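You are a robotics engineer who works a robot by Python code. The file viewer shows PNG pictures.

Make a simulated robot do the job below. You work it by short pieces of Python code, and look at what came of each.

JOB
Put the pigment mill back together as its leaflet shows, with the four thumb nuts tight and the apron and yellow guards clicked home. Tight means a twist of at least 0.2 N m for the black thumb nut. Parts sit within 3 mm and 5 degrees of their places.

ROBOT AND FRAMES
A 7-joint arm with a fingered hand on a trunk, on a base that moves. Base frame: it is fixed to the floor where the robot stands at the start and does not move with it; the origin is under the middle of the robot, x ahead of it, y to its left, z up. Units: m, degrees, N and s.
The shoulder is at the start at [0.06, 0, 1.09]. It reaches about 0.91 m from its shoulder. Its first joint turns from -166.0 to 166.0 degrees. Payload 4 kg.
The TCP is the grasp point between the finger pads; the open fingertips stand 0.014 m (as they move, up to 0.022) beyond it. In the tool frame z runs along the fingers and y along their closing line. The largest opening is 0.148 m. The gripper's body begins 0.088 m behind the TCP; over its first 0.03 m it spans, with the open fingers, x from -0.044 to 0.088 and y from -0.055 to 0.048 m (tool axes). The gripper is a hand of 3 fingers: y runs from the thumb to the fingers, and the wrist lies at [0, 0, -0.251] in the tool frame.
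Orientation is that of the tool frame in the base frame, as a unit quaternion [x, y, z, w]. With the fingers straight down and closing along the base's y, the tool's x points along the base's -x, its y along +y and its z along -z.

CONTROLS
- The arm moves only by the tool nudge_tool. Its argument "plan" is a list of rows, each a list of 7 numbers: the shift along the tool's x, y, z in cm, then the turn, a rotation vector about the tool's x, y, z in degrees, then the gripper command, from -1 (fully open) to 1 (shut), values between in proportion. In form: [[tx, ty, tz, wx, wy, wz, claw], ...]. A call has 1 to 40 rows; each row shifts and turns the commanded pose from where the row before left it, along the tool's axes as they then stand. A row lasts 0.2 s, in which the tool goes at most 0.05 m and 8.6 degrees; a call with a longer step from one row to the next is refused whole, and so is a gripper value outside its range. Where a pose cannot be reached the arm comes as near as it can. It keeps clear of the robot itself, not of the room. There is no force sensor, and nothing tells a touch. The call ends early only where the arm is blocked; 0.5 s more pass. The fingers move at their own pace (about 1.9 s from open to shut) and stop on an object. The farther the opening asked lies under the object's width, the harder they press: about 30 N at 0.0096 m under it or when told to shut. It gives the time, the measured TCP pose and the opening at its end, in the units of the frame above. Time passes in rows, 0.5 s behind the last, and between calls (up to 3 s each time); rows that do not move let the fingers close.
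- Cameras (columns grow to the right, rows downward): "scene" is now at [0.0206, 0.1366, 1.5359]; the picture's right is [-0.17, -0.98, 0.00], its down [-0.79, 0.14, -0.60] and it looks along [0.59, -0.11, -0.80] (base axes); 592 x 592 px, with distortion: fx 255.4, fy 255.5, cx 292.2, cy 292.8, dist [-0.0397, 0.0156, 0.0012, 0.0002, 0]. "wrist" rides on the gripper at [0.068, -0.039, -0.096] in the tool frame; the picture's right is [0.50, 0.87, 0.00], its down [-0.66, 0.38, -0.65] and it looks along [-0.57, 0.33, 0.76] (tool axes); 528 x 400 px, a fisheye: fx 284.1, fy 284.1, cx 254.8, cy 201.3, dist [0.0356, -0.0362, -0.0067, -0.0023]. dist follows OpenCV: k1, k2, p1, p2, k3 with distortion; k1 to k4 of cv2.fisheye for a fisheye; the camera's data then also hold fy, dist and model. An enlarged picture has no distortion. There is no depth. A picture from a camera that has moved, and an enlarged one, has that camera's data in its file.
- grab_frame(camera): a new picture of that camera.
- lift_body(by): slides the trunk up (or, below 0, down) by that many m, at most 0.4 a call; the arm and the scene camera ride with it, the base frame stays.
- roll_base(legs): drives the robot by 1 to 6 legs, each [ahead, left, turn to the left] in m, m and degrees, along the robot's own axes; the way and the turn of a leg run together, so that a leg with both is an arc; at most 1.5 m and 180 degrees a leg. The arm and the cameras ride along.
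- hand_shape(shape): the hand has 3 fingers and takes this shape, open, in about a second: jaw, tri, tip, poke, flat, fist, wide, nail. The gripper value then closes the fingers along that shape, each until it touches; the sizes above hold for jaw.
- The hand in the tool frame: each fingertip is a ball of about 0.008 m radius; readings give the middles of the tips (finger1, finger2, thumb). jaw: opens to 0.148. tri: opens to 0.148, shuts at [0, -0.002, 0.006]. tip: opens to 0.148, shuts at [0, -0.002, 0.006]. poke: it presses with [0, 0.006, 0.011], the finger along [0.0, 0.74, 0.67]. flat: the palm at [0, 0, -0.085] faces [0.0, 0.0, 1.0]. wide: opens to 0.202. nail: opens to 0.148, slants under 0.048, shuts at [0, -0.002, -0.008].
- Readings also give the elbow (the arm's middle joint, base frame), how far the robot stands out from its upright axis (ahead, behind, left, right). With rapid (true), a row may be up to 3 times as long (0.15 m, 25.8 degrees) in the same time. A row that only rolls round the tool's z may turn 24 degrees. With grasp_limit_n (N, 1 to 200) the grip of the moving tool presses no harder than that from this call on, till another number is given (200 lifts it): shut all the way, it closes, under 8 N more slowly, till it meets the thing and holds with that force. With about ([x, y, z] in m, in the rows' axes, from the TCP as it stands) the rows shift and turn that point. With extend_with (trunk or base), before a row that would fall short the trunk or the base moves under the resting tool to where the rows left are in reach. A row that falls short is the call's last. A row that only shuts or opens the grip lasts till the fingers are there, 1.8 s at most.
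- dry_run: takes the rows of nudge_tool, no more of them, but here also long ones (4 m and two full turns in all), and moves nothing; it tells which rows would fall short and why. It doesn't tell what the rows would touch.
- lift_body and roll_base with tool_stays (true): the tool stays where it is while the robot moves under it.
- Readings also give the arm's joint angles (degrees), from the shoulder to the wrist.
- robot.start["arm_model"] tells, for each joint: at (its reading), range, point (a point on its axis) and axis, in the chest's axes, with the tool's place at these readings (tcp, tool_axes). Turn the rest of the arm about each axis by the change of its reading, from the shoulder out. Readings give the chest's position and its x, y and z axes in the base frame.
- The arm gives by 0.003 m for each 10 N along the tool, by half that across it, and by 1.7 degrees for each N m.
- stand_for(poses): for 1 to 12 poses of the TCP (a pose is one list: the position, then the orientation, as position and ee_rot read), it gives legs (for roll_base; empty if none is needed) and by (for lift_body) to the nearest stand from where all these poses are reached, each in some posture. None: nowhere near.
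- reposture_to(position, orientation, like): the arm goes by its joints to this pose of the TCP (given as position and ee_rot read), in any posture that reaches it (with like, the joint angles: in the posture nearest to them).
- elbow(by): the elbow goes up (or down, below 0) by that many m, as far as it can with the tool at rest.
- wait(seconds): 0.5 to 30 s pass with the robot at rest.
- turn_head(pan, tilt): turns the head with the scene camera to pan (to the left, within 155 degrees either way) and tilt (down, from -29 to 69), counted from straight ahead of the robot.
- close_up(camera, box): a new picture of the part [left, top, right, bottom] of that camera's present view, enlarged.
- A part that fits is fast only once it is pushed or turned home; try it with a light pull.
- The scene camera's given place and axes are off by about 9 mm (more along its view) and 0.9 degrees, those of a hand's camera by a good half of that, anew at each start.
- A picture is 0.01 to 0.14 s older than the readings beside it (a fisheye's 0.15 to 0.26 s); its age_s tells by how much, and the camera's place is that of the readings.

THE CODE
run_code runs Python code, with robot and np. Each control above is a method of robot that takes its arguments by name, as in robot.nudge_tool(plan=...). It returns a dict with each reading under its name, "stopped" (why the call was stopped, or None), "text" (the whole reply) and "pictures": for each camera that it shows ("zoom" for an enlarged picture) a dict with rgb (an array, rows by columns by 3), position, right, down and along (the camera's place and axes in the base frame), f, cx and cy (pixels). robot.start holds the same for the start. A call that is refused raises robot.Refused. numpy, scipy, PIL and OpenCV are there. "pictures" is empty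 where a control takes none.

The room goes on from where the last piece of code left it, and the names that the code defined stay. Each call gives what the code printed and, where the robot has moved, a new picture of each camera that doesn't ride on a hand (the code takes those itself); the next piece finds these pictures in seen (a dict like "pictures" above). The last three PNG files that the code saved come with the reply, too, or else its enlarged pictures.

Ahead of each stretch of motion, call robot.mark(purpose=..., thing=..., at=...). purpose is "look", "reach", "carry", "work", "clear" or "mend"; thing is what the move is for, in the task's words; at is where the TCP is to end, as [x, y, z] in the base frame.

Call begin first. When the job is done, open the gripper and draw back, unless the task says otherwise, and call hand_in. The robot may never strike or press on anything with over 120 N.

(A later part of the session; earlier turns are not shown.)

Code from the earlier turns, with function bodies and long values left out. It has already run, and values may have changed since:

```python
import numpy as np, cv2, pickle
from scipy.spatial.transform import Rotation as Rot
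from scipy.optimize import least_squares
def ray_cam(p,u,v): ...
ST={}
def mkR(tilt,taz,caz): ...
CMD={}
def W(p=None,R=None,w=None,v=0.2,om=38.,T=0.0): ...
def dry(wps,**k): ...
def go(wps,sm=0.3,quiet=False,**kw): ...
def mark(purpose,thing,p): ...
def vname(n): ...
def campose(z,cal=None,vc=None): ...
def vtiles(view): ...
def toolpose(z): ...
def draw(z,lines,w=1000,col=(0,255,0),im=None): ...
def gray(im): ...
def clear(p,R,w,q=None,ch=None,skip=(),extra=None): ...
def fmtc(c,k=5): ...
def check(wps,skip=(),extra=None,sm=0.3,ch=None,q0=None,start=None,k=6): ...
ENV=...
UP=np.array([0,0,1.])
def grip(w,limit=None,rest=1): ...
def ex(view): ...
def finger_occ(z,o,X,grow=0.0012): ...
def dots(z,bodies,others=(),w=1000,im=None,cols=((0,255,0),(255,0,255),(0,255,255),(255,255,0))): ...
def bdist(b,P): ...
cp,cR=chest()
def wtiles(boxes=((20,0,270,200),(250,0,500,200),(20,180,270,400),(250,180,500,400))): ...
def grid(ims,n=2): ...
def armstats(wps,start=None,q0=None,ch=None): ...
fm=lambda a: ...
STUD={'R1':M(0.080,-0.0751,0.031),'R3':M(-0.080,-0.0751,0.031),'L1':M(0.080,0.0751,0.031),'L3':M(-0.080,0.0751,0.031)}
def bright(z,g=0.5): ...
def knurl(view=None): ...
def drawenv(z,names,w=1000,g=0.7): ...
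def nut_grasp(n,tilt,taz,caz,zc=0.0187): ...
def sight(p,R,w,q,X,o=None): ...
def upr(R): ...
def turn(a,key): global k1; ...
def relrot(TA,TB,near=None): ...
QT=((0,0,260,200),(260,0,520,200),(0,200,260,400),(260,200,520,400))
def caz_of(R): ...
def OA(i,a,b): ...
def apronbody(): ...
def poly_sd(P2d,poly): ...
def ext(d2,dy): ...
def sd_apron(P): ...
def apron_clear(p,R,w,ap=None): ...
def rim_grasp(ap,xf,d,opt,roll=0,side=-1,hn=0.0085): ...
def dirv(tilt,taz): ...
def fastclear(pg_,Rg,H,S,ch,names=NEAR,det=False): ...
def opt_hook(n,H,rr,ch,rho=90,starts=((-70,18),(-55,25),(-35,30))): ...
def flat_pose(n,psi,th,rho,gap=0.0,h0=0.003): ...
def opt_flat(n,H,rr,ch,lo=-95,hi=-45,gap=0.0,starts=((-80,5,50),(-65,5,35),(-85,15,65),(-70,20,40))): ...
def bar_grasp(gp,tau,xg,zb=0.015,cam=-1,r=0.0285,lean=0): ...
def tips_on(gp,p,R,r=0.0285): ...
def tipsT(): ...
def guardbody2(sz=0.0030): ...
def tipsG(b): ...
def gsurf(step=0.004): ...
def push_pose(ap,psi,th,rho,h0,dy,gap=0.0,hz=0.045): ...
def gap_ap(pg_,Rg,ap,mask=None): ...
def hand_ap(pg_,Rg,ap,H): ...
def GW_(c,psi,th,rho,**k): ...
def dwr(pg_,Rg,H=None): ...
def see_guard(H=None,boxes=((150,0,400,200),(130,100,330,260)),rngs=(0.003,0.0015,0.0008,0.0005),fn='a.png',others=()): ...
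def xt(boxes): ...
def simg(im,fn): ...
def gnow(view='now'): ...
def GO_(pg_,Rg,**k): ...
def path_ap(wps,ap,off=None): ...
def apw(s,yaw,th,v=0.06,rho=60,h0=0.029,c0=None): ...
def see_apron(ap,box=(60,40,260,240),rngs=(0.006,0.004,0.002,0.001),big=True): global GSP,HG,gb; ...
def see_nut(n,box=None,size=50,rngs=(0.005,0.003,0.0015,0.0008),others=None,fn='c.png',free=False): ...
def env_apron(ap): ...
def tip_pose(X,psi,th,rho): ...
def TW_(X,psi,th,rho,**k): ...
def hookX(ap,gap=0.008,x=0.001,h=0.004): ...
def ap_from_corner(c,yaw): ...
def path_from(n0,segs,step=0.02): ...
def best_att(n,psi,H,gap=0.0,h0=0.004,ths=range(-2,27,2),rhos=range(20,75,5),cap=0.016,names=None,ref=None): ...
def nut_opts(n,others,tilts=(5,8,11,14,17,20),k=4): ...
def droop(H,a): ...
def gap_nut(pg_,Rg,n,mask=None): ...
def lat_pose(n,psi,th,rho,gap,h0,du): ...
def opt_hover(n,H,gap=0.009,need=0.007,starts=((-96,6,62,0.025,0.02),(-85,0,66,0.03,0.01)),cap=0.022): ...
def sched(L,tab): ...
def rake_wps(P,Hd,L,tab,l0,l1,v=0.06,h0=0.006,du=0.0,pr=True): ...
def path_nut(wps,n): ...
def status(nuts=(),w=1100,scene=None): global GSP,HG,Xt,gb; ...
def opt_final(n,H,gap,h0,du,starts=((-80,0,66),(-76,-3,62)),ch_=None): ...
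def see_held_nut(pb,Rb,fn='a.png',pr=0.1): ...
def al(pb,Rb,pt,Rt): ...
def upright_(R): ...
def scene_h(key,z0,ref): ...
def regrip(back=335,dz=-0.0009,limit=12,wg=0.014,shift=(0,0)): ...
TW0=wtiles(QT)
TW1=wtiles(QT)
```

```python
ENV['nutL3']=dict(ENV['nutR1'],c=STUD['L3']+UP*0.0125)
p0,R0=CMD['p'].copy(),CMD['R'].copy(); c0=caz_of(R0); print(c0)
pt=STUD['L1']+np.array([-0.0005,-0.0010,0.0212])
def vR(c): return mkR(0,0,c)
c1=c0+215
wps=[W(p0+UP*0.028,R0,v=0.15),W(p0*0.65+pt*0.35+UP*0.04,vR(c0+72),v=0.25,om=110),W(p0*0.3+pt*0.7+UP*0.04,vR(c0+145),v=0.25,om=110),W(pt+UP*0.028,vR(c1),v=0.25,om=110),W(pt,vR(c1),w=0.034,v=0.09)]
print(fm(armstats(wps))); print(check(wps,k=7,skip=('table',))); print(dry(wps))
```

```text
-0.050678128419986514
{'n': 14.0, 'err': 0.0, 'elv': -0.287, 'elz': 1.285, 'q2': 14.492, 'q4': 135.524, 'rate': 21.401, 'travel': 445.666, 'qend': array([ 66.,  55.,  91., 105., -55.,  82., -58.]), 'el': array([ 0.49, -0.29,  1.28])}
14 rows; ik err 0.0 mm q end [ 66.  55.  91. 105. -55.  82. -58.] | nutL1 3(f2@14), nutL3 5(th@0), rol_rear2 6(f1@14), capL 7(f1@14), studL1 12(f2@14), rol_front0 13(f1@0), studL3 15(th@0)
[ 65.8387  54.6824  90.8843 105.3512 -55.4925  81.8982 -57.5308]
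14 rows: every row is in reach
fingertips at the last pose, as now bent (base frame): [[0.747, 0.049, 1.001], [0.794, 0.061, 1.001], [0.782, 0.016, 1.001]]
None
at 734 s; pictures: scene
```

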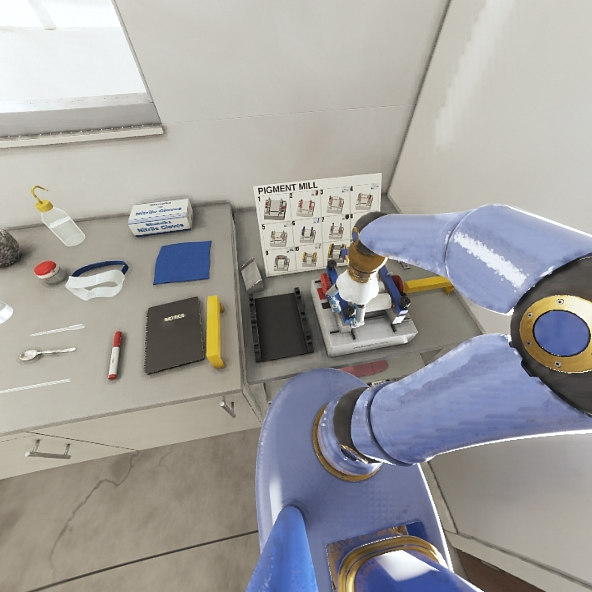

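```python
for h in (0.0212,0.0222):
    print(h,[(c,fmtc(clear(STUD['L1']+UP*(h-0.002),vR(c),0.025,skip=('nutL1','studL1','capL','table')),1)) for c in range(100,221,15)])
print(ENV['rol_rear2'])
```

```text
0.0212 [(100, 'rol_rear2 8(th)'), (115, 'rol_rear2 13(th)'), (130, 'pinL 16(th)'), (145, 'rol_rear2 12(f1)'), (160, 'rol_rear2 8(f1)'), (175, 'rol_rear2 5(f1)'), (190, 'rol_rear2 4(f1)'), (205, 'rol_rear2 5(f1)'), (220, 'rol_rear2 8(f1)')]
0.0222 [(100, 'rol_rear2 9(th)'), (115, 'rol_rear2 13(th)'), (130, 'pinL 16(th)'), (145, 'rol_rear2 13(f1)'), (160, 'rol_rear2 9(f1)'), (175, 'rol_rear2 6(f1)'), (190, 'rol_rear2 5(f1)'), (205, 'rol_rear2 6(f1)'), (220, 'rol_rear2 9(f1)')]
{'c': array([ 0.7317, -0.0876,  0.9657]), 'h': array([0.0312, 0.0042, 0.0312]), 'R': array([[ 0.9999, -0.0131,  0.    ],
       [ 0.0131,  0.9999,  0.    ],
       [ 0.    ,  0.    ,  1.    ]]), 'cyl': True}
at 734 s; pictures: none, as the robot has not moved
```

```python
mark('reach','thumb nut (rear left)',pt)
go(wps,rapid=True)
mark('work','thumb nut (tighten, rear left)',pt)
grip(0.010,21,rest=1)
k1=knurl(); ex(vname(k1['name'])); print(ST['fingertips'])
turn(50,'L1')
```

```text
err mm [ 0.469   1.5482 -1.9066] deg [ 0.2353  0.1013 -0.0109]
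t 737.6 stopped None p [ 0.7668 -0.1127  1.0071] z [-0.0018  0.0041 -1.    ] y [-0.0861  0.9963  0.0042] w 0.0351 jaw
  q [65.4, 58.4, 93.2, 105.1, -58.4, 84.7, -55.6] elbow [ 0.4953 -0.2979  1.2669] tips [[0.0203, 0.012, 0.0062], [-0.021, 0.0123, 0.0057], [0.0002, -0.023, 0.005]]
t 738.7 width 0.0252 r [0.0179 0.0168 0.0181] z [0.0056 0.0033 0.005 ] None
exact-cmd mm [ 1.52  0.82 -2.48] deg [ 0.26  0.07 -0.06]
[[0.0158, 0.0085, 0.0056], [-0.0145, 0.0084, 0.0033], [0.0005, -0.0181, 0.005]]
err mm [ 2.4869  0.9335 -2.5066] deg [ 0.1009 -0.0543  0.0864]
exact-cmd mm [ 2.12  0.92 -2.71] deg [ 0.11 -0.02  0.1 ]
[65.4, 50.1, 86.5, 105.2, -51.6, 77.5, -10.7] [[0.0165, 0.008, 0.005], [-0.0121, 0.0104, 0.0042], [-0.0006, -0.0179, 0.0036]] {'R1': 1475, 'R3': 1611, 'L1': 1365, 'L3': 1635}
at 740 s; pictures: scene, b.png
```

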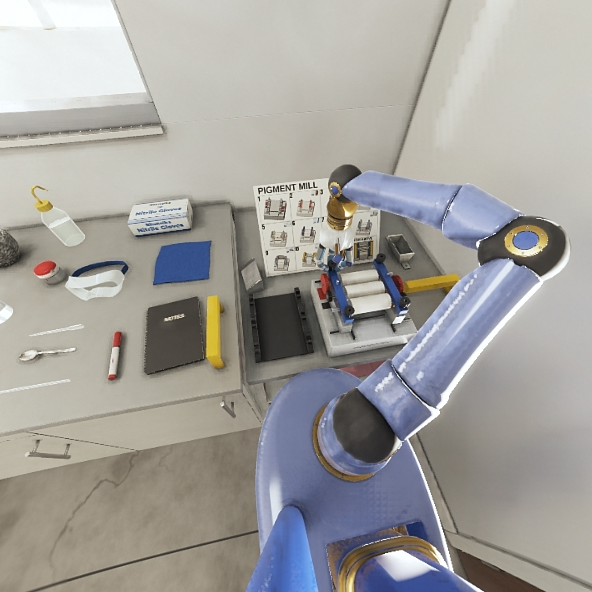

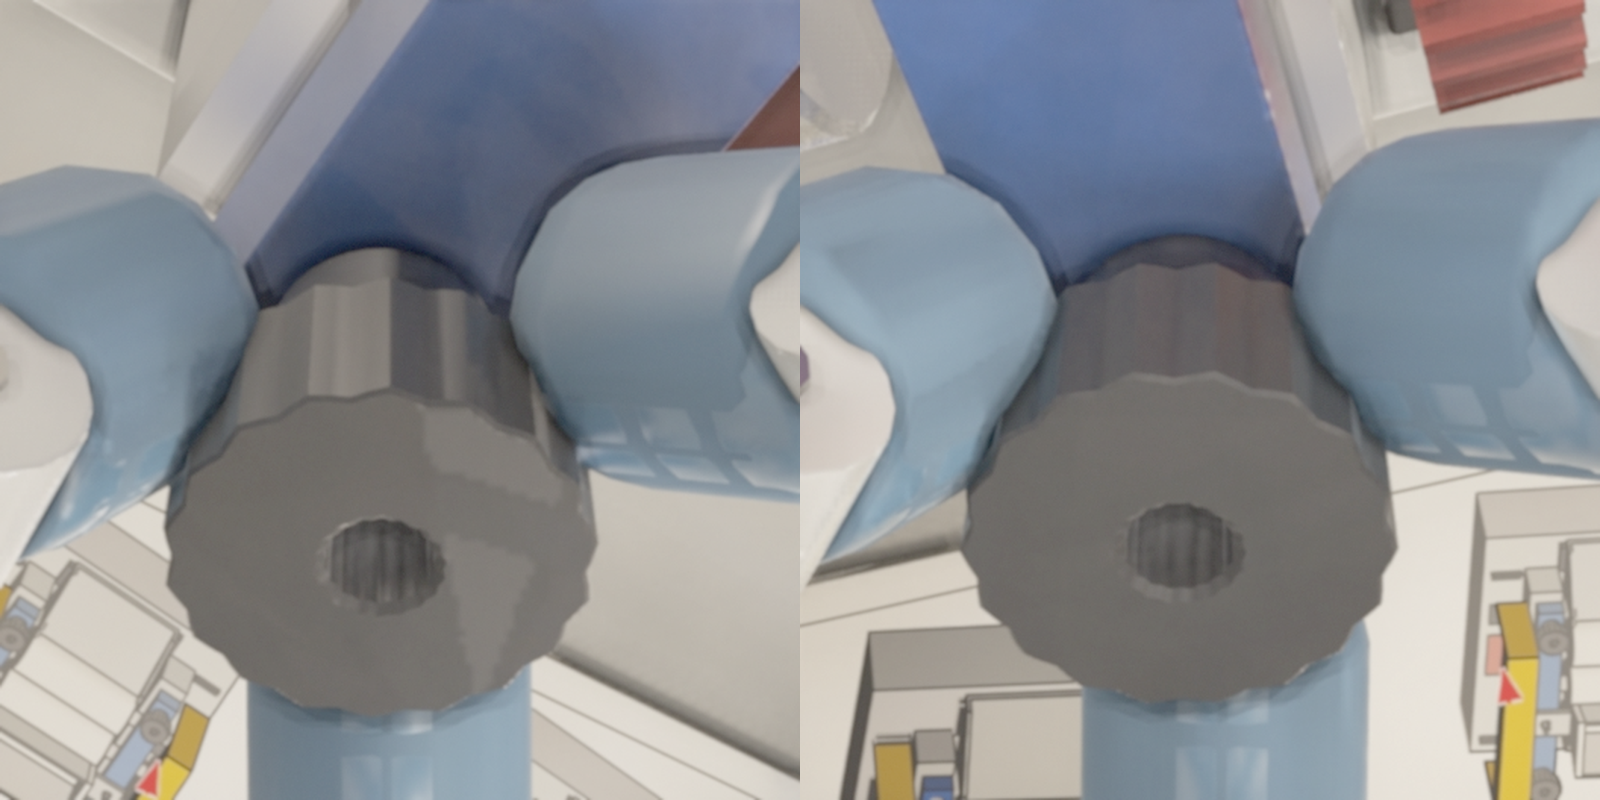

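```python
turn(30,'L1')
```

```text
err mm [ 2.1913  0.4834 -2.5066] deg [-0.0786 -0.0835  0.0503]
exact-cmd mm [ 1.93  0.2  -3.37] deg [-0.01 -0.03  0.09]
[64.6, 44.5, 81.4, 105.4, -46.5, 73.1, 15.5] [[0.0165, 0.008, 0.005], [-0.0124, 0.0085, 0.0038], [-0.0006, -0.0179, 0.0036]] {'R1': 1475, 'R3': 1611, 'L1': 1395, 'L3': 1635}
at 741 s; pictures: scene, b.png
```

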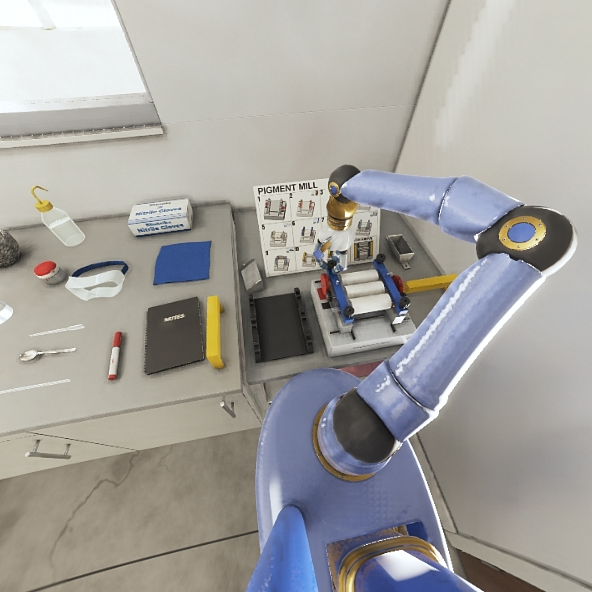

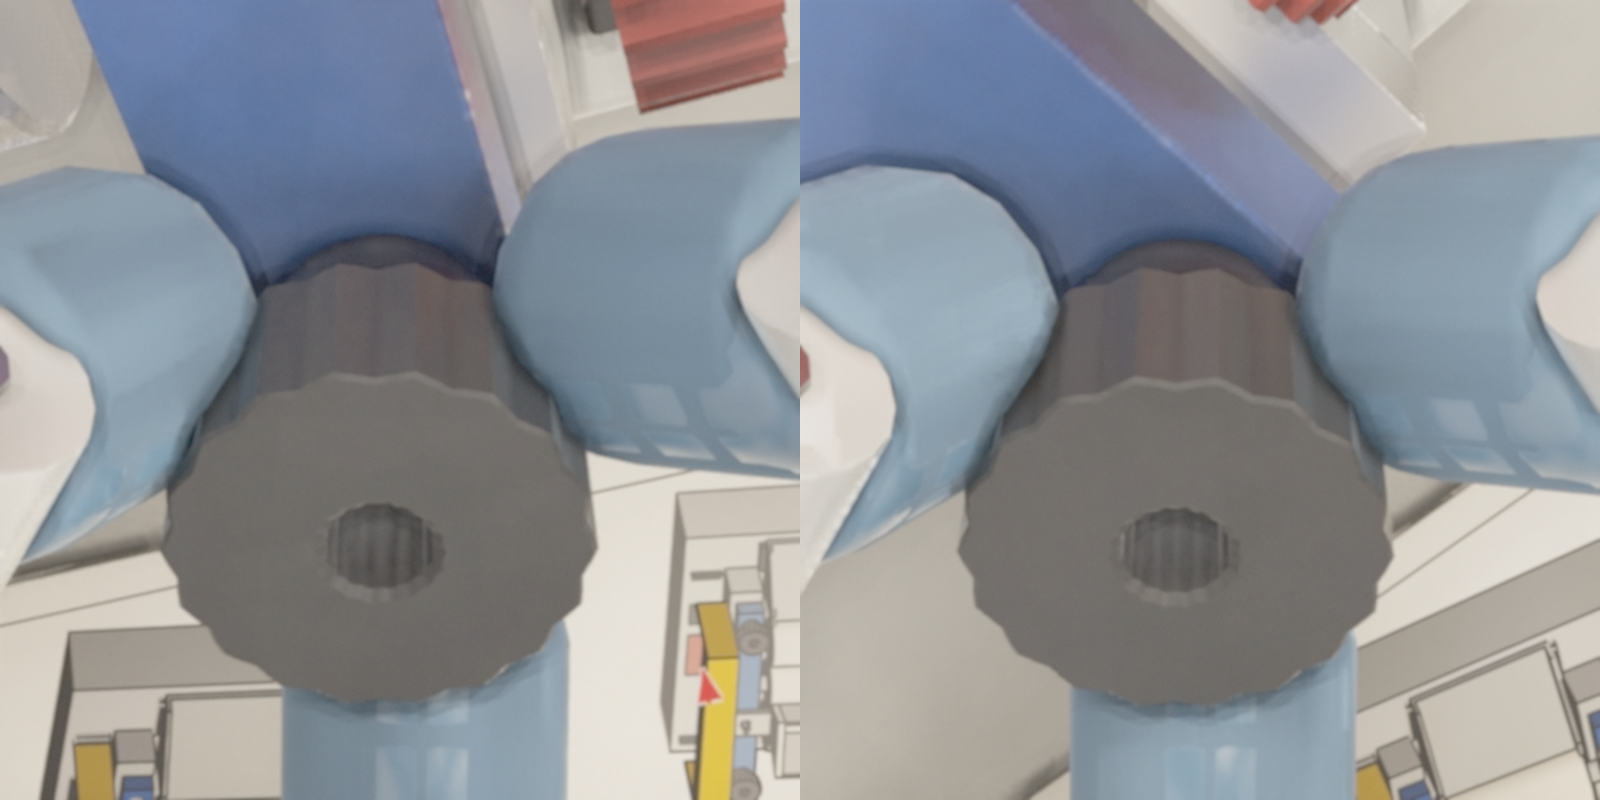

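```python
turn(40,'L1')
```

```text
err mm [ 0.8542 -0.5712 -2.9066] deg [0.0508 0.1538 0.1547]
exact-cmd mm [ 1.64  0.02 -2.82] deg [0.07 0.06 0.08]
[62.2, 37.4, 73.7, 105.3, -38.9, 68.1, 49.4] [[0.015, 0.0072, 0.0053], [-0.0124, 0.0085, 0.0038], [-0.0006, -0.0179, 0.0036]] {'R1': 1475, 'R3': 1611, 'L1': 1435, 'L3': 1635}
at 742 s; pictures: scene, b.png
```

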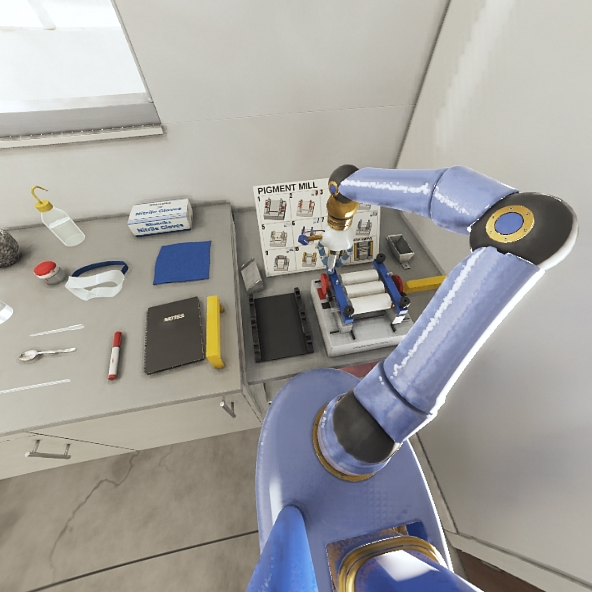

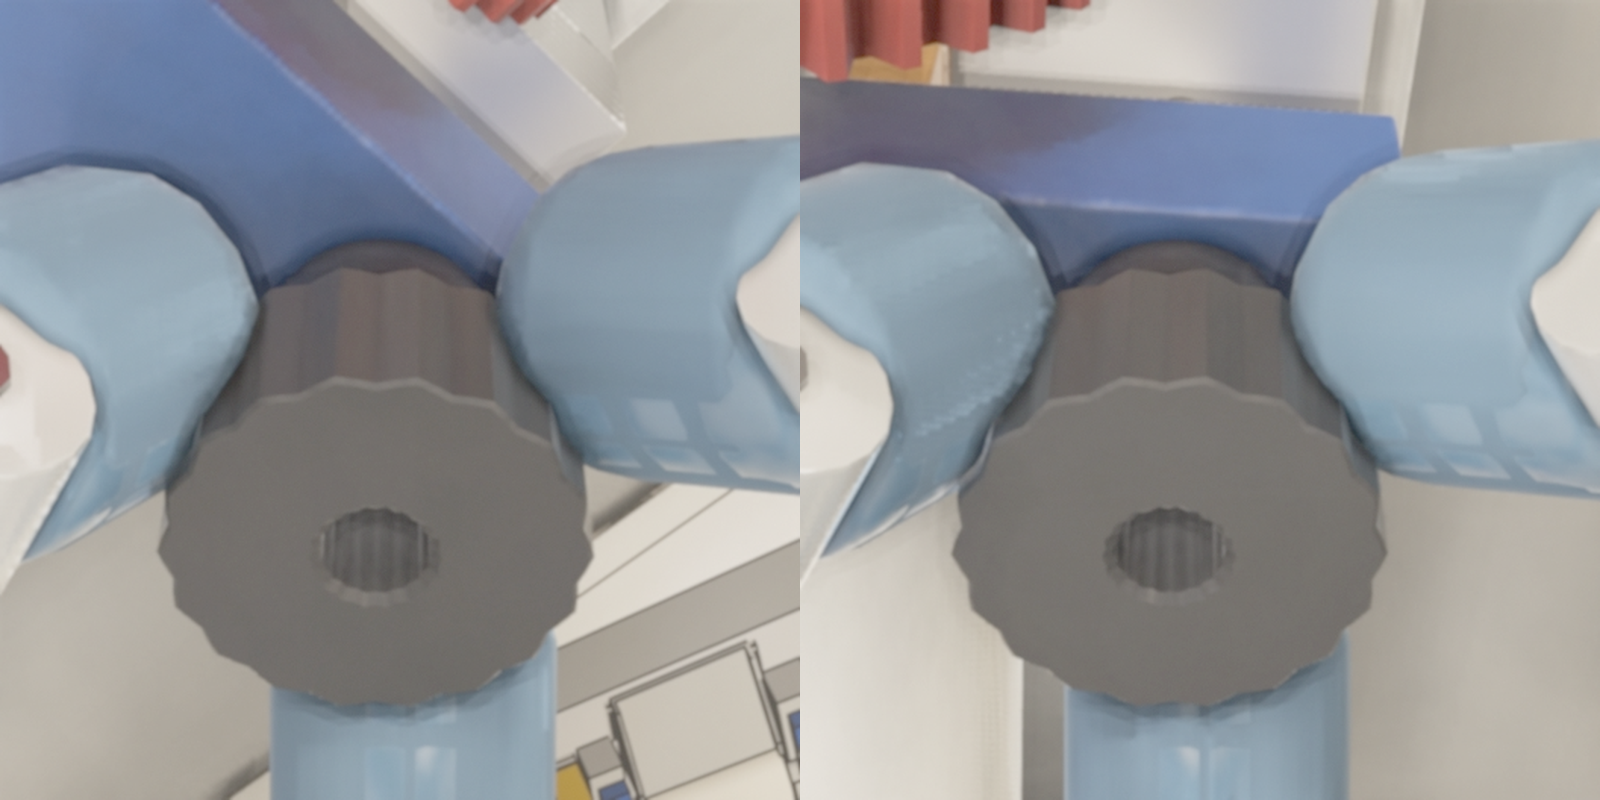

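```python
turn(40,'L1')
```

```text
err mm [ 0.816  -0.2573 -2.2066] deg [ 0.1273 -0.1004  0.1668]
exact-cmd mm [ 0.08 -0.67 -3.16] deg [ 0.12 -0.02  0.06]
[58.4, 31.1, 65.2, 105.6, -31.4, 63.8, 83.3] [[0.0155, 0.0071, 0.0047], [-0.0124, 0.0085, 0.0038], [-0.0006, -0.0179, 0.0036]] {'R1': 1475, 'R3': 1611, 'L1': 1475, 'L3': 1635}
at 743 s; pictures: scene, b.png
```

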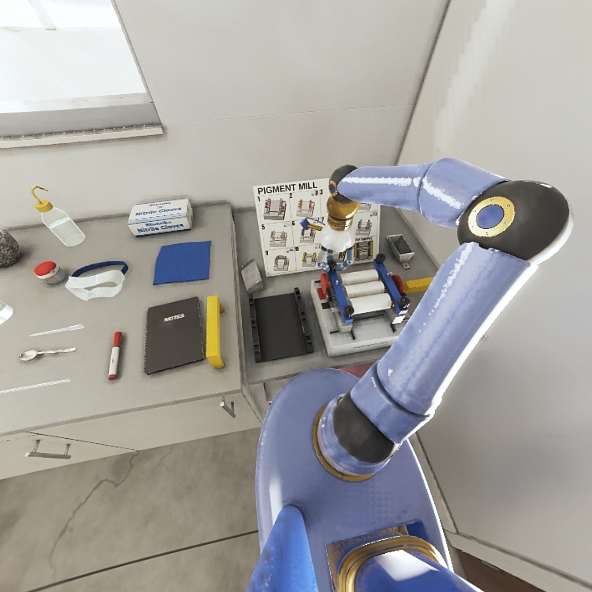

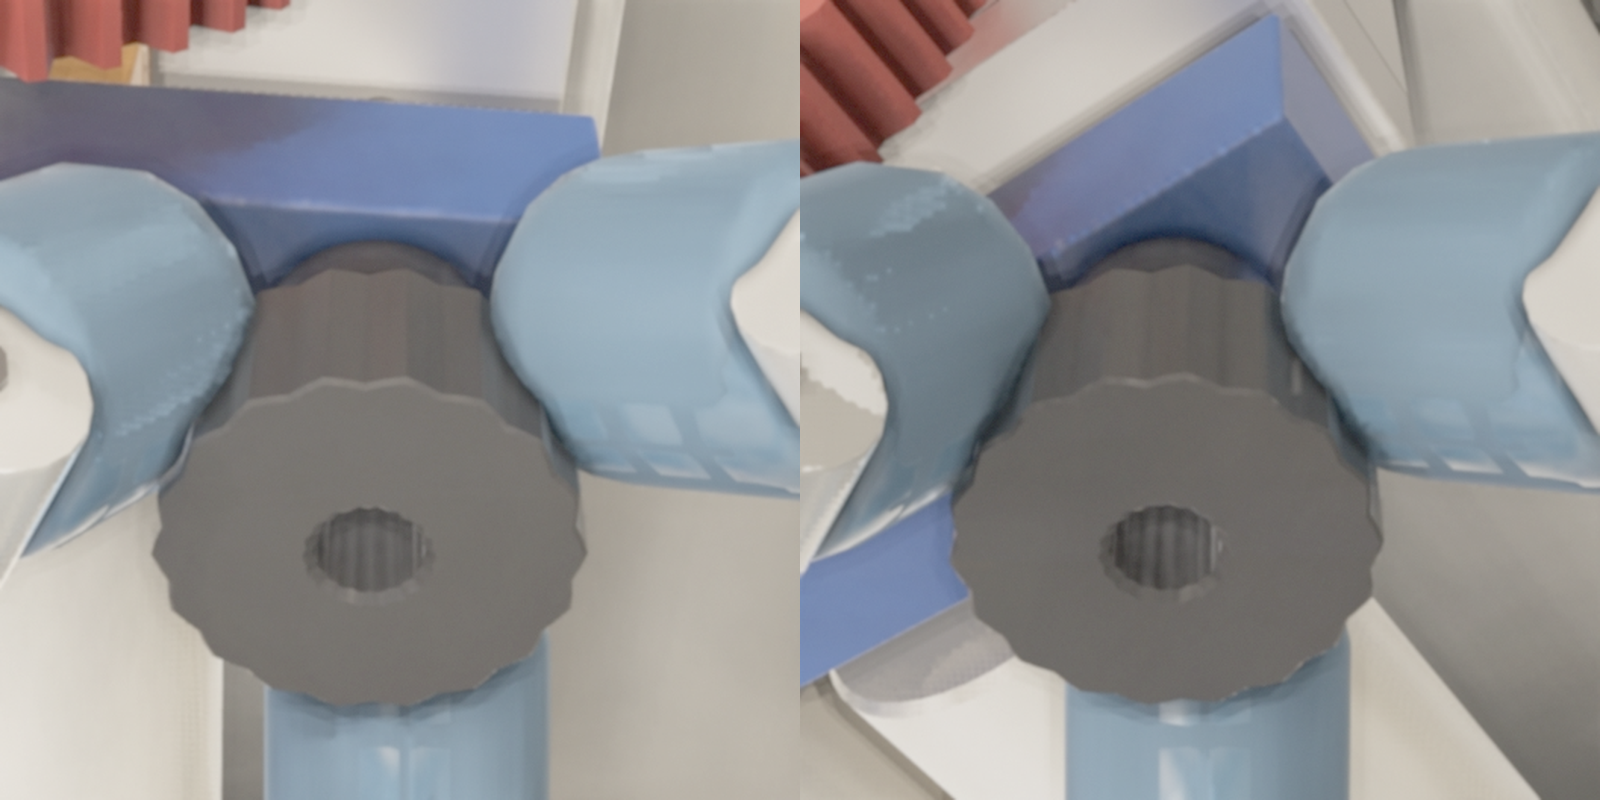

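```python
turn(32,'L1')
```

```text
err mm [-0.8664  1.0035 -3.2066] deg [0.0369 0.2262 0.8234]
exact-cmd mm [ 0.63 -0.17 -3.66] deg [-0.03  0.34  0.65]
[53.7, 27.3, 57.6, 105.4, -26.0, 62.1, 110.3] [[0.0165, 0.0054, 0.0051], [-0.0128, 0.0099, 0.0048], [-0.0006, -0.0179, 0.0036]] {'R1': 1475, 'R3': 1611, 'L1': 1507, 'L3': 1635}
at 744 s; pictures: scene, b.png
```

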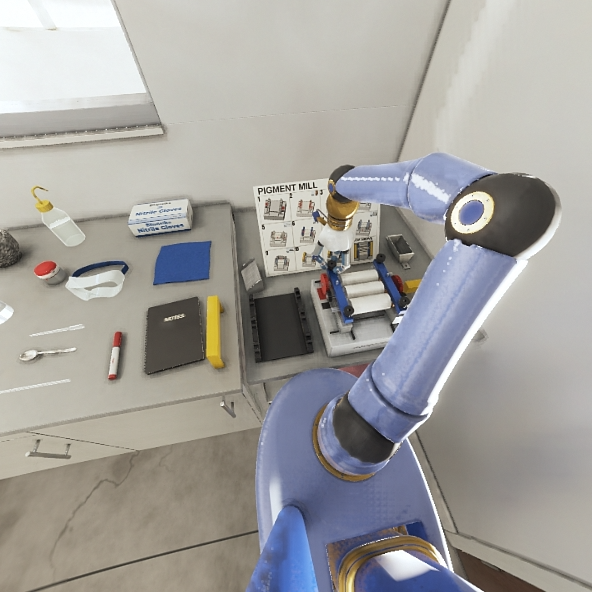

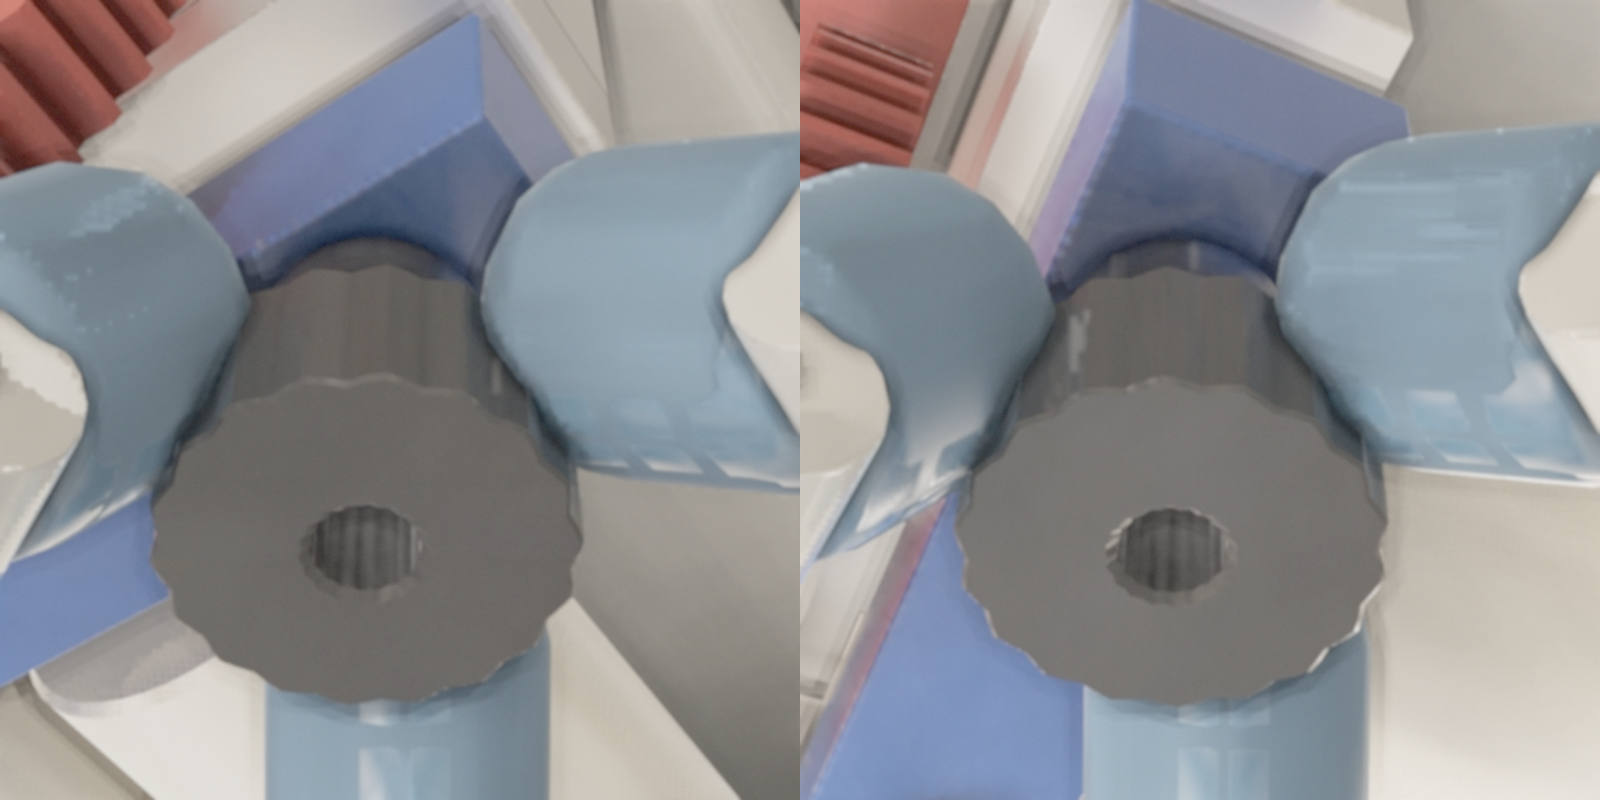

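```python
TW0=wtiles(QT); grip(0.039,rest=2); TW1=wtiles(QT); print(relrot(TW0,TW1))
simg(draw(bright(knurl()),[],500),'a.png')
p0,R0=CMD['p'].copy(),CMD['R'].copy(); c0=caz_of(R0); print(c0,ST['joint angles'])
```

```text
exact-cmd mm [ 0.63 -0.17 -3.66] deg [-0.03  0.34  0.65]
t 745.2 width 0.0395 r [0.0282 0.0276 0.0267] z [0.0054 0.0063 0.0062] None
exact-cmd mm [ 0.52  1.13 -1.59] deg [0.03 0.11 0.22]
n 609 shift mm [1.52 1.7  1.61] deg [ 0.033 -0.225 -1.602] sd [0.005 0.005 0.002] med res 0.19 => twist N m 0.943
None
22.95004965240741 [53.5, 27.2, 57.6, 105.1, -25.9, 62.1, 110.7]
at 745 s; pictures: scene, a.png
```

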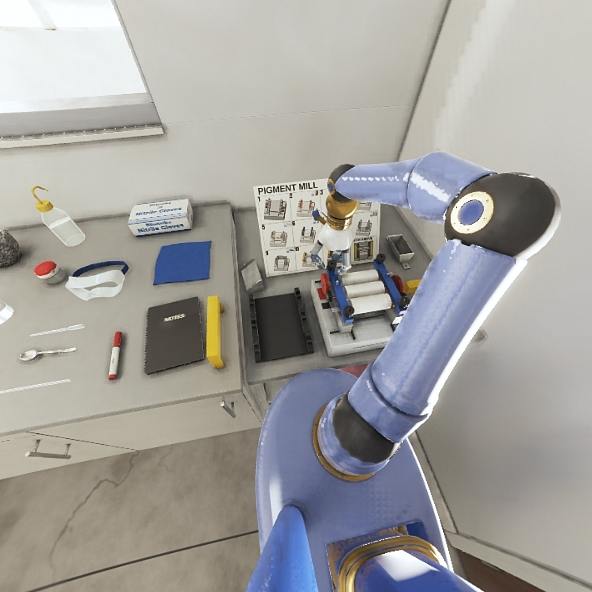

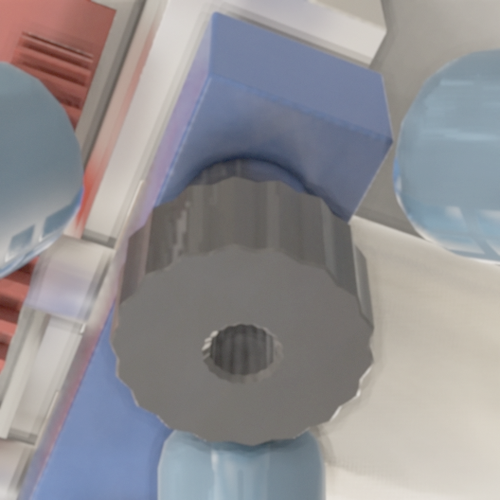

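```python
pt=STUD['L3']+np.array([-0.0009,-0.0007,0.0210])
c1=c0+60
wps=[W(p0+UP*0.028,R0,v=0.15),W(p0*0.5+pt*0.5+UP*0.04,vR(c0+30),v=0.25,om=60),W(pt+UP*0.028,vR(c1),v=0.25,om=60),W(pt,vR(c1),w=0.034,v=0.09)]
print(fm(armstats(wps))); print(check(wps,k=7,skip=('table',))); print(dry(wps))
mark('reach','thumb nut (front left)',pt)
go(wps,rapid=True)
mark('work','thumb nut (tighten, front left)',pt)
grip(0.010,21,rest=1)
k1=knurl(); ex(vname(k1['name'])); print(ST['fingertips'])
turn(30,'L3')
```

```text
{'n': 10.0, 'err': 0.0, 'elv': -0.186, 'elz': 1.382, 'q2': 5.887, 'q4': 135.508, 'rate': 21.033, 'travel': 316.102, 'qend': array([115.,  25., 114., 136., -27.,  58.,  53.]), 'el': array([ 0.32, -0.18,  1.4 ])}
10 rows; ik err 0.0 mm q end [115.  25. 114. 136. -27.  58.  53.] | nutL3 3(f1@10), nutL1 5(th@1), capL 7(f1@10), rol_rear0 11(f2@0), studL3 12(f1@10), rol_rear2 14(th@0), studL1 15(th@0)
[115.0911  25.0016 113.9863 135.5082 -27.0084  58.2567  53.2619]
10 rows: every row is in reach
fingertips at the last pose, as now bent (base frame): [[0.64, 0.024, 1.001], [0.62, -0.019, 1.001], [0.593, 0.02, 1.001]]
None
err mm [0.6405 1.3441 0.1934] deg [-0.0405  0.1071  0.0707]
t 747.7 stopped None p [ 0.6066 -0.1147  1.009 ] z [-0.0019 -0.0007 -1.    ] y [ 0.7989 -0.6015 -0.0011] w 0.0341 jaw
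  q [116.1, 23.3, 114.3, 135.4, -25.2, 57.3, 51.4] elbow [ 0.3205 -0.1723  1.4066] tips [[0.0225, 0.0124, 0.0058], [-0.0215, 0.0126, 0.0061], [-0.0006, -0.0252, 0.0057]]
t 748.9 width 0.0235 r [0.0162 0.0185 0.017 ] z [0.0049 0.0041 0.005 ] None
exact-cmd mm [ 1.19  1.69 -3.17] deg [0.13 0.02 0.08]
[[0.0144, 0.0074, 0.0049], [-0.0157, 0.0097, 0.0041], [0.0003, -0.017, 0.005]]
err mm [-0.2215  1.6215 -2.9066] deg [0.0912 0.2395 0.3537]
exact-cmd mm [ 0.45  1.11 -1.95] deg [0.13 0.13 0.26]
[123.2, 17.9, 118.1, 135.5, -19.3, 54.9, 74.3] [[0.0175, 0.0048, 0.0055], [-0.0102, 0.0137, 0.0037], [0.0003, -0.017, 0.005]] {'R1': 1475, 'R3': 1611, 'L1': 1507, 'L3': 1665}
at 750 s; pictures: scene, b.png
```

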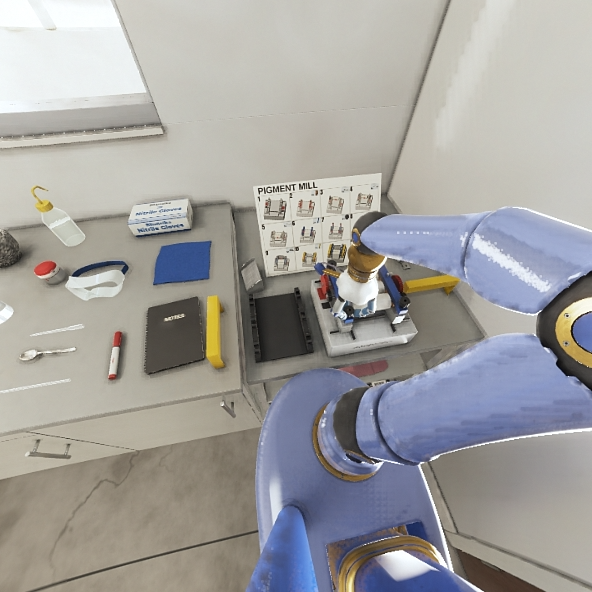

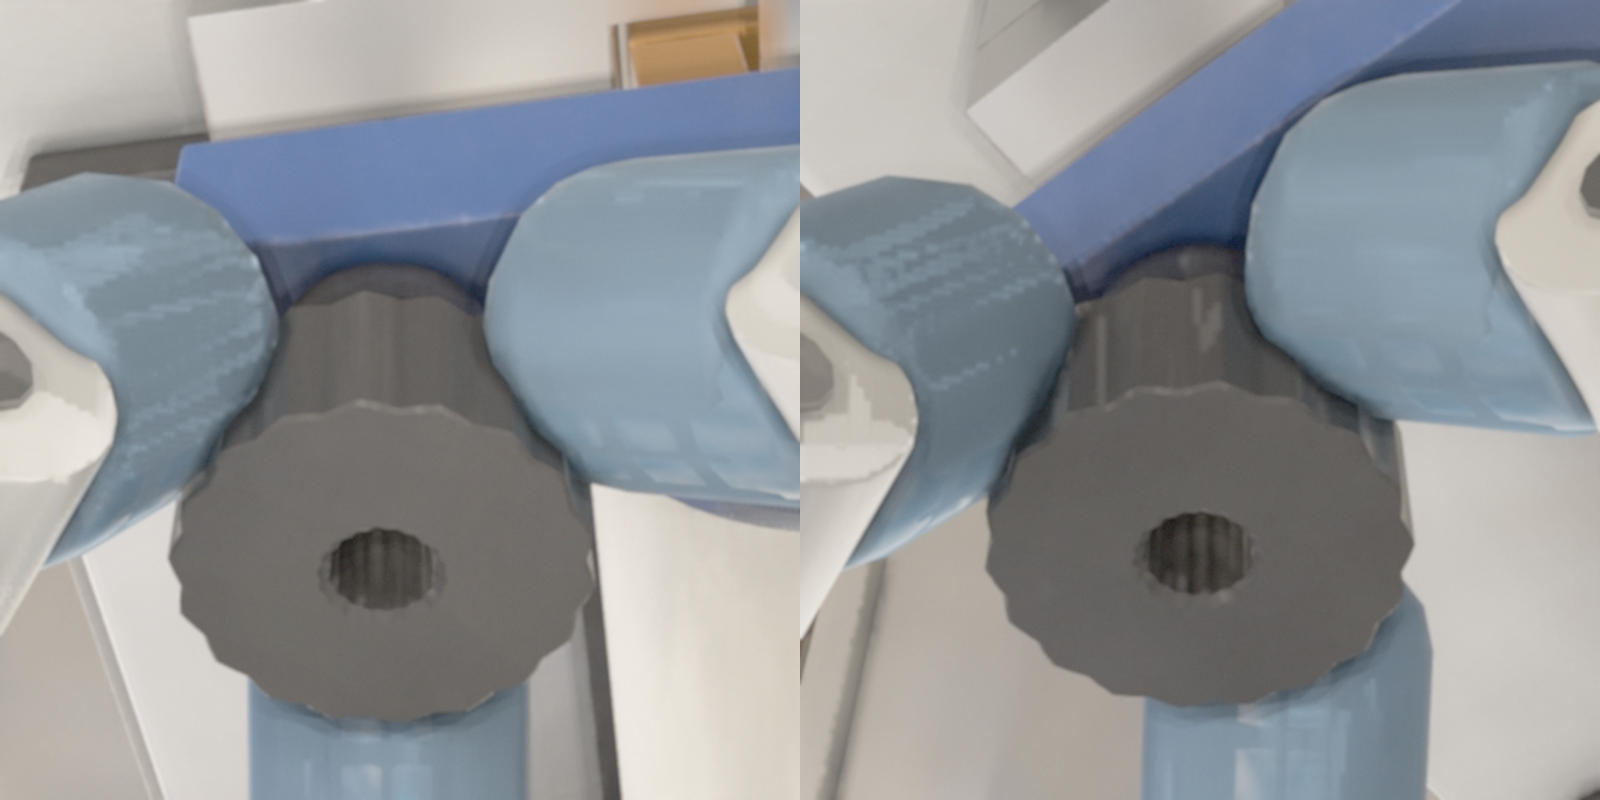

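```python
TW0=wtiles(QT); grip(0.039,rest=2); TW1=wtiles(QT); print(relrot(TW0,TW1))
simg(draw(bright(knurl()),[],500),'a.png')
```

```text
exact-cmd mm [ 0.45  1.11 -1.95] deg [0.13 0.13 0.26]
t 751.7 width 0.0377 r [0.028  0.0269 0.0268] z [0.0062 0.0059 0.0056] None
exact-cmd mm [ 1.03  0.93 -2.02] deg [ 0.16  0.07 -0.06]
n 519 shift mm [ 1.3  -0.01  0.52] deg [-0.031 -0.097 -0.226] sd [0.005 0.004 0.003] med res 0.4 => twist N m 0.133
None
at 752 s; pictures: scene, a.png
```

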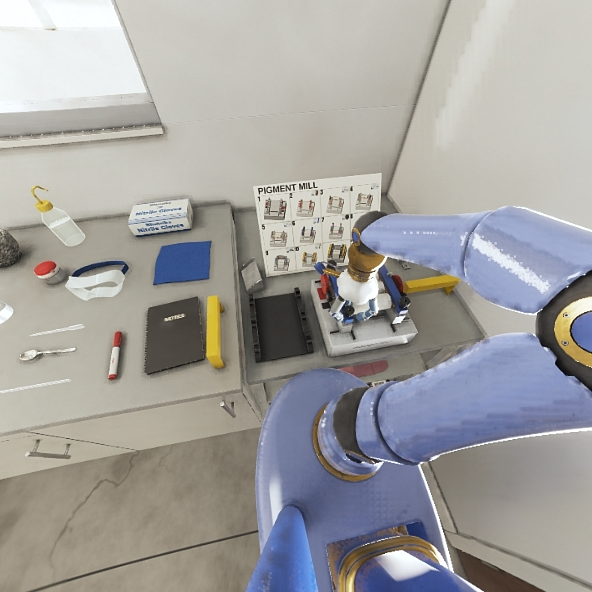

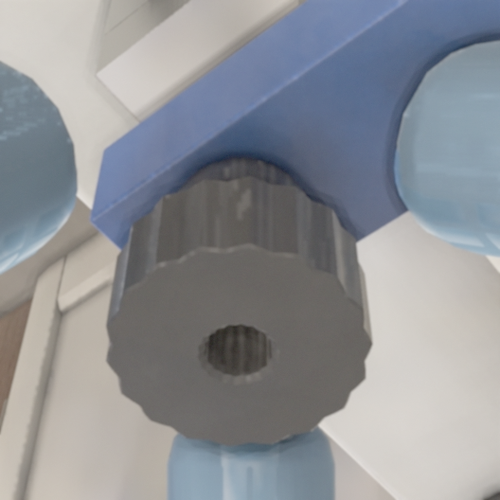

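```python
simg(grid([dots(t,[],w=500) for t in TW0]+[dots(t,[],w=500) for t in TW1],4),'a.png')
print(robot.start.keys()); print(robot.start['text'][:3000])
```

```text
dict_keys(['stopped', 'text', 't', 'position', 'ee_rot', 'width', 'shape', 'fingertips', 'joint angles', 'elbow', 'trunk travel left (down, up)', 'robot x, y, heading', 'stands out', 'chest position', 'chest axes', 'head pan, tilt', 'pictures', 'arm_model'])
t: 0.0
position: [0.3454, -0.3153, 1.1967]
ee_rot: [0.001, 1.0, 0.0, 0.0]
width: 0.1479
shape: jaw
fingertips: [[0.0706, 0.0406, 0.0063], [-0.071, 0.0417, 0.0056], [0.0, -0.0821, 0.0061]]
joint angles: [69.8, 12.4, 27.3, 78.9, -5.6, 90.0, -133.0]
elbow: [0.1102, -0.093, 1.4127]
trunk travel left (down, up): [-0.525, 0.065]
robot x, y, heading: [-0.0004, 0.0013, 0.1]
stands out: [0.428, 0.285, 0.325, 0.406]
chest position: [0.0002, 0.0007, 1.0908]
chest axes: [[1.0, 0.0, 0.0], [0.0, 1.0, 0.0], [0.0, 0.0, 1.0]]
head pan, tilt: [-10.1, 53.0]
at 752 s; pictures: a.png
```

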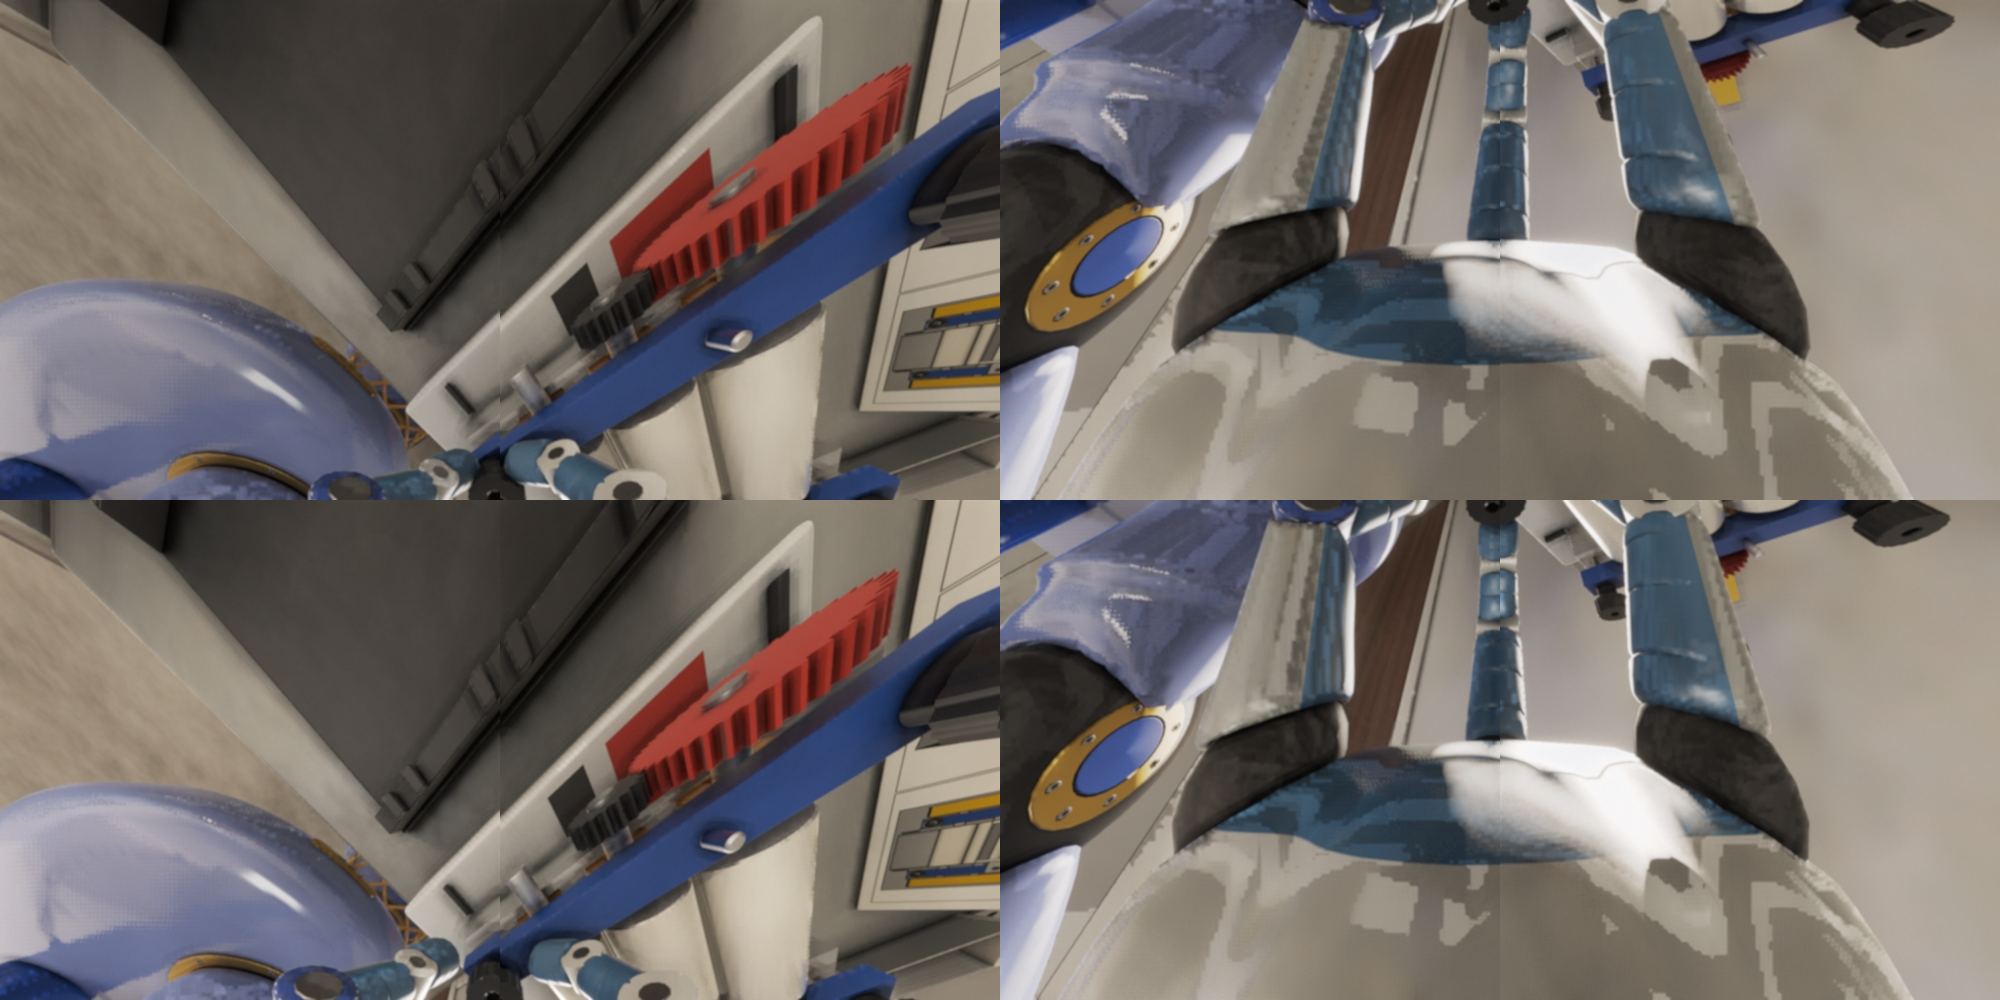

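```python
def relrot2(TA,TB,show=None):
    RA=[];RB=[];PX=[]
    for k,(a,b_) in enumerate(zip(TA,TB)):
        ga,gb_=[cv2.createCLAHE(3,(4,4)).apply(gray(y['rgb'])) for y in (a,b_)]
        P=cv2.goodFeaturesToTrack(ga,500,0.01,6)
        if P is None: continue
        Q,st_,er=cv2.calcOpticalFlowPyrLK(ga,gb_,P,None,winSize=(17,17),maxLevel=3); Pb,st2,_=cv2.calcOpticalFlowPyrLK(gb_,ga,Q,None,winSize=(17,17),maxLevel=3)
        ok=(st_[:,0]>0)&(st2[:,0]>0)&(np.linalg.norm(Pb-P,axis=2)[:,0]<0.15)
        oa,Ra=campose(a); Rt=toolpose(a)[1]; ot=(oa-toolpose(a)[0])@Rt
        for p,q in zip(P[ok,0],Q[ok,0]):
            da=Ra@ray_cam(a,*p); db=Ra@ray_cam(b_,*q); dt=da@Rt
            if dt[2]<0.25: continue   # keeps off the palm
            if finger_occ(a,oa,(oa+da*0.3)[None],0.008)[0] or finger_occ(b_,campose(b_)[0],(campose(b_)[0]+db*0.3)[None],0.008)[0]: continue
            RA.append(da); RB.append(db); PX.append((k,*p))
    RA=np.array(RA); RB=np.array(RB); o=campose(TA[0])[0]; PX=np.array(PX)
    ts=np.linspace(0.05,0.6,221); D=[]; names=[n for n in ENV if n not in('wallR','wallB')]
    for d in RA:
        X=o+ts[:,None]*d; h=np.min([bdist(ENV[n],X) for n in names],0)<0.002; D.append(ts[h.argmax()] if h.any() else np.nan)
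    D=np.array(D); m=np.isfinite(D); m[m]&=(o+D[m,None]*RA[m])[:,0]>0.52
    X=o+D[m,None]*RA[m]; RBm=RB[m]; piv=CMD['p']
    def f(x):
        Rr=Rot.from_rotvec(x[3:]).as_matrix(); o2=piv+Rr@(o-piv)+x[:3]; e=X-o2; e/=np.linalg.norm(e,axis=1)[:,None]
        return (e-RBm@Rr.T).ravel()*1000
    s=least_squares(f,np.zeros(6),loss='soft_l1',f_scale=1.0,x_scale=1e-3); s=least_squares(f,s.x,loss='cauchy',f_scale=0.5,x_scale=1e-3); sd=np.sqrt(np.diag(np.linalg.inv(s.jac.T@s.jac)))*0.5
    print('n',m.sum(),'shift mm',(1000*s.x[:3]).round(2),'deg',np.degrees(s.x[3:]).round(3),'sd',np.degrees(sd[3:]).round(3),'med res',np.median(np.abs(s.fun)).round(2),'=> twist N m',round(-np.degrees(s.x[5])/1.7,3))
    return s.x
relrot2(TW0,TW1)
```

```text
n 408 shift mm [1.3  0.02 0.46] deg [-0.031 -0.122 -0.243] sd [0.007 0.008 0.005] med res 0.22 => twist N m 0.143
at 752 s; pictures: none, as the robot has not moved
```

```python
print(TW0[0]['name'],TW1[0]['name'])
n1=int(vname(TW1[0]['name'])[1:])
sets=[]
for i in range(150,n1+1):
    try: T=vtiles('w%d'%i)
    except Exception as e: continue
    if len(T)==4 and tuple(T[0]['box'])==QT[0]: sets.append((i,T))
print([(i,T[0]['st']['t'],T[0]['st']['width']) for i,T in sets])
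cp=CMD['p'].copy()
for (i,A),(j,B_) in zip(sets[:-1],sets[1:]):
    if A[0]['st']['width']<0.033<B_[0]['st']['width'] and B_[0]['st']['t']-A[0]['st']['t']<4:
        CMD['p']=toolpose(A[0])[0]; print(i,j,CMD['p'].round(3),A[0].get('age_s'),A[0]['st']['joint angles'],B_[0]['st']['joint angles']); relrot2(A,B_)
CMD['p']=cp
```

```text
w254_0 w255_0
Traceback (most recent call last):
  File "code441", line 8, in <module>
    if len(T)==4 and tuple(T[0]['box'])==QT[0]: sets.append((i,T))
                     ~~~~~^^^^^^^^^^^^^
TypeError: 'NoneType' object is not iterable
at 752 s; pictures: none, as the robot has not moved
```

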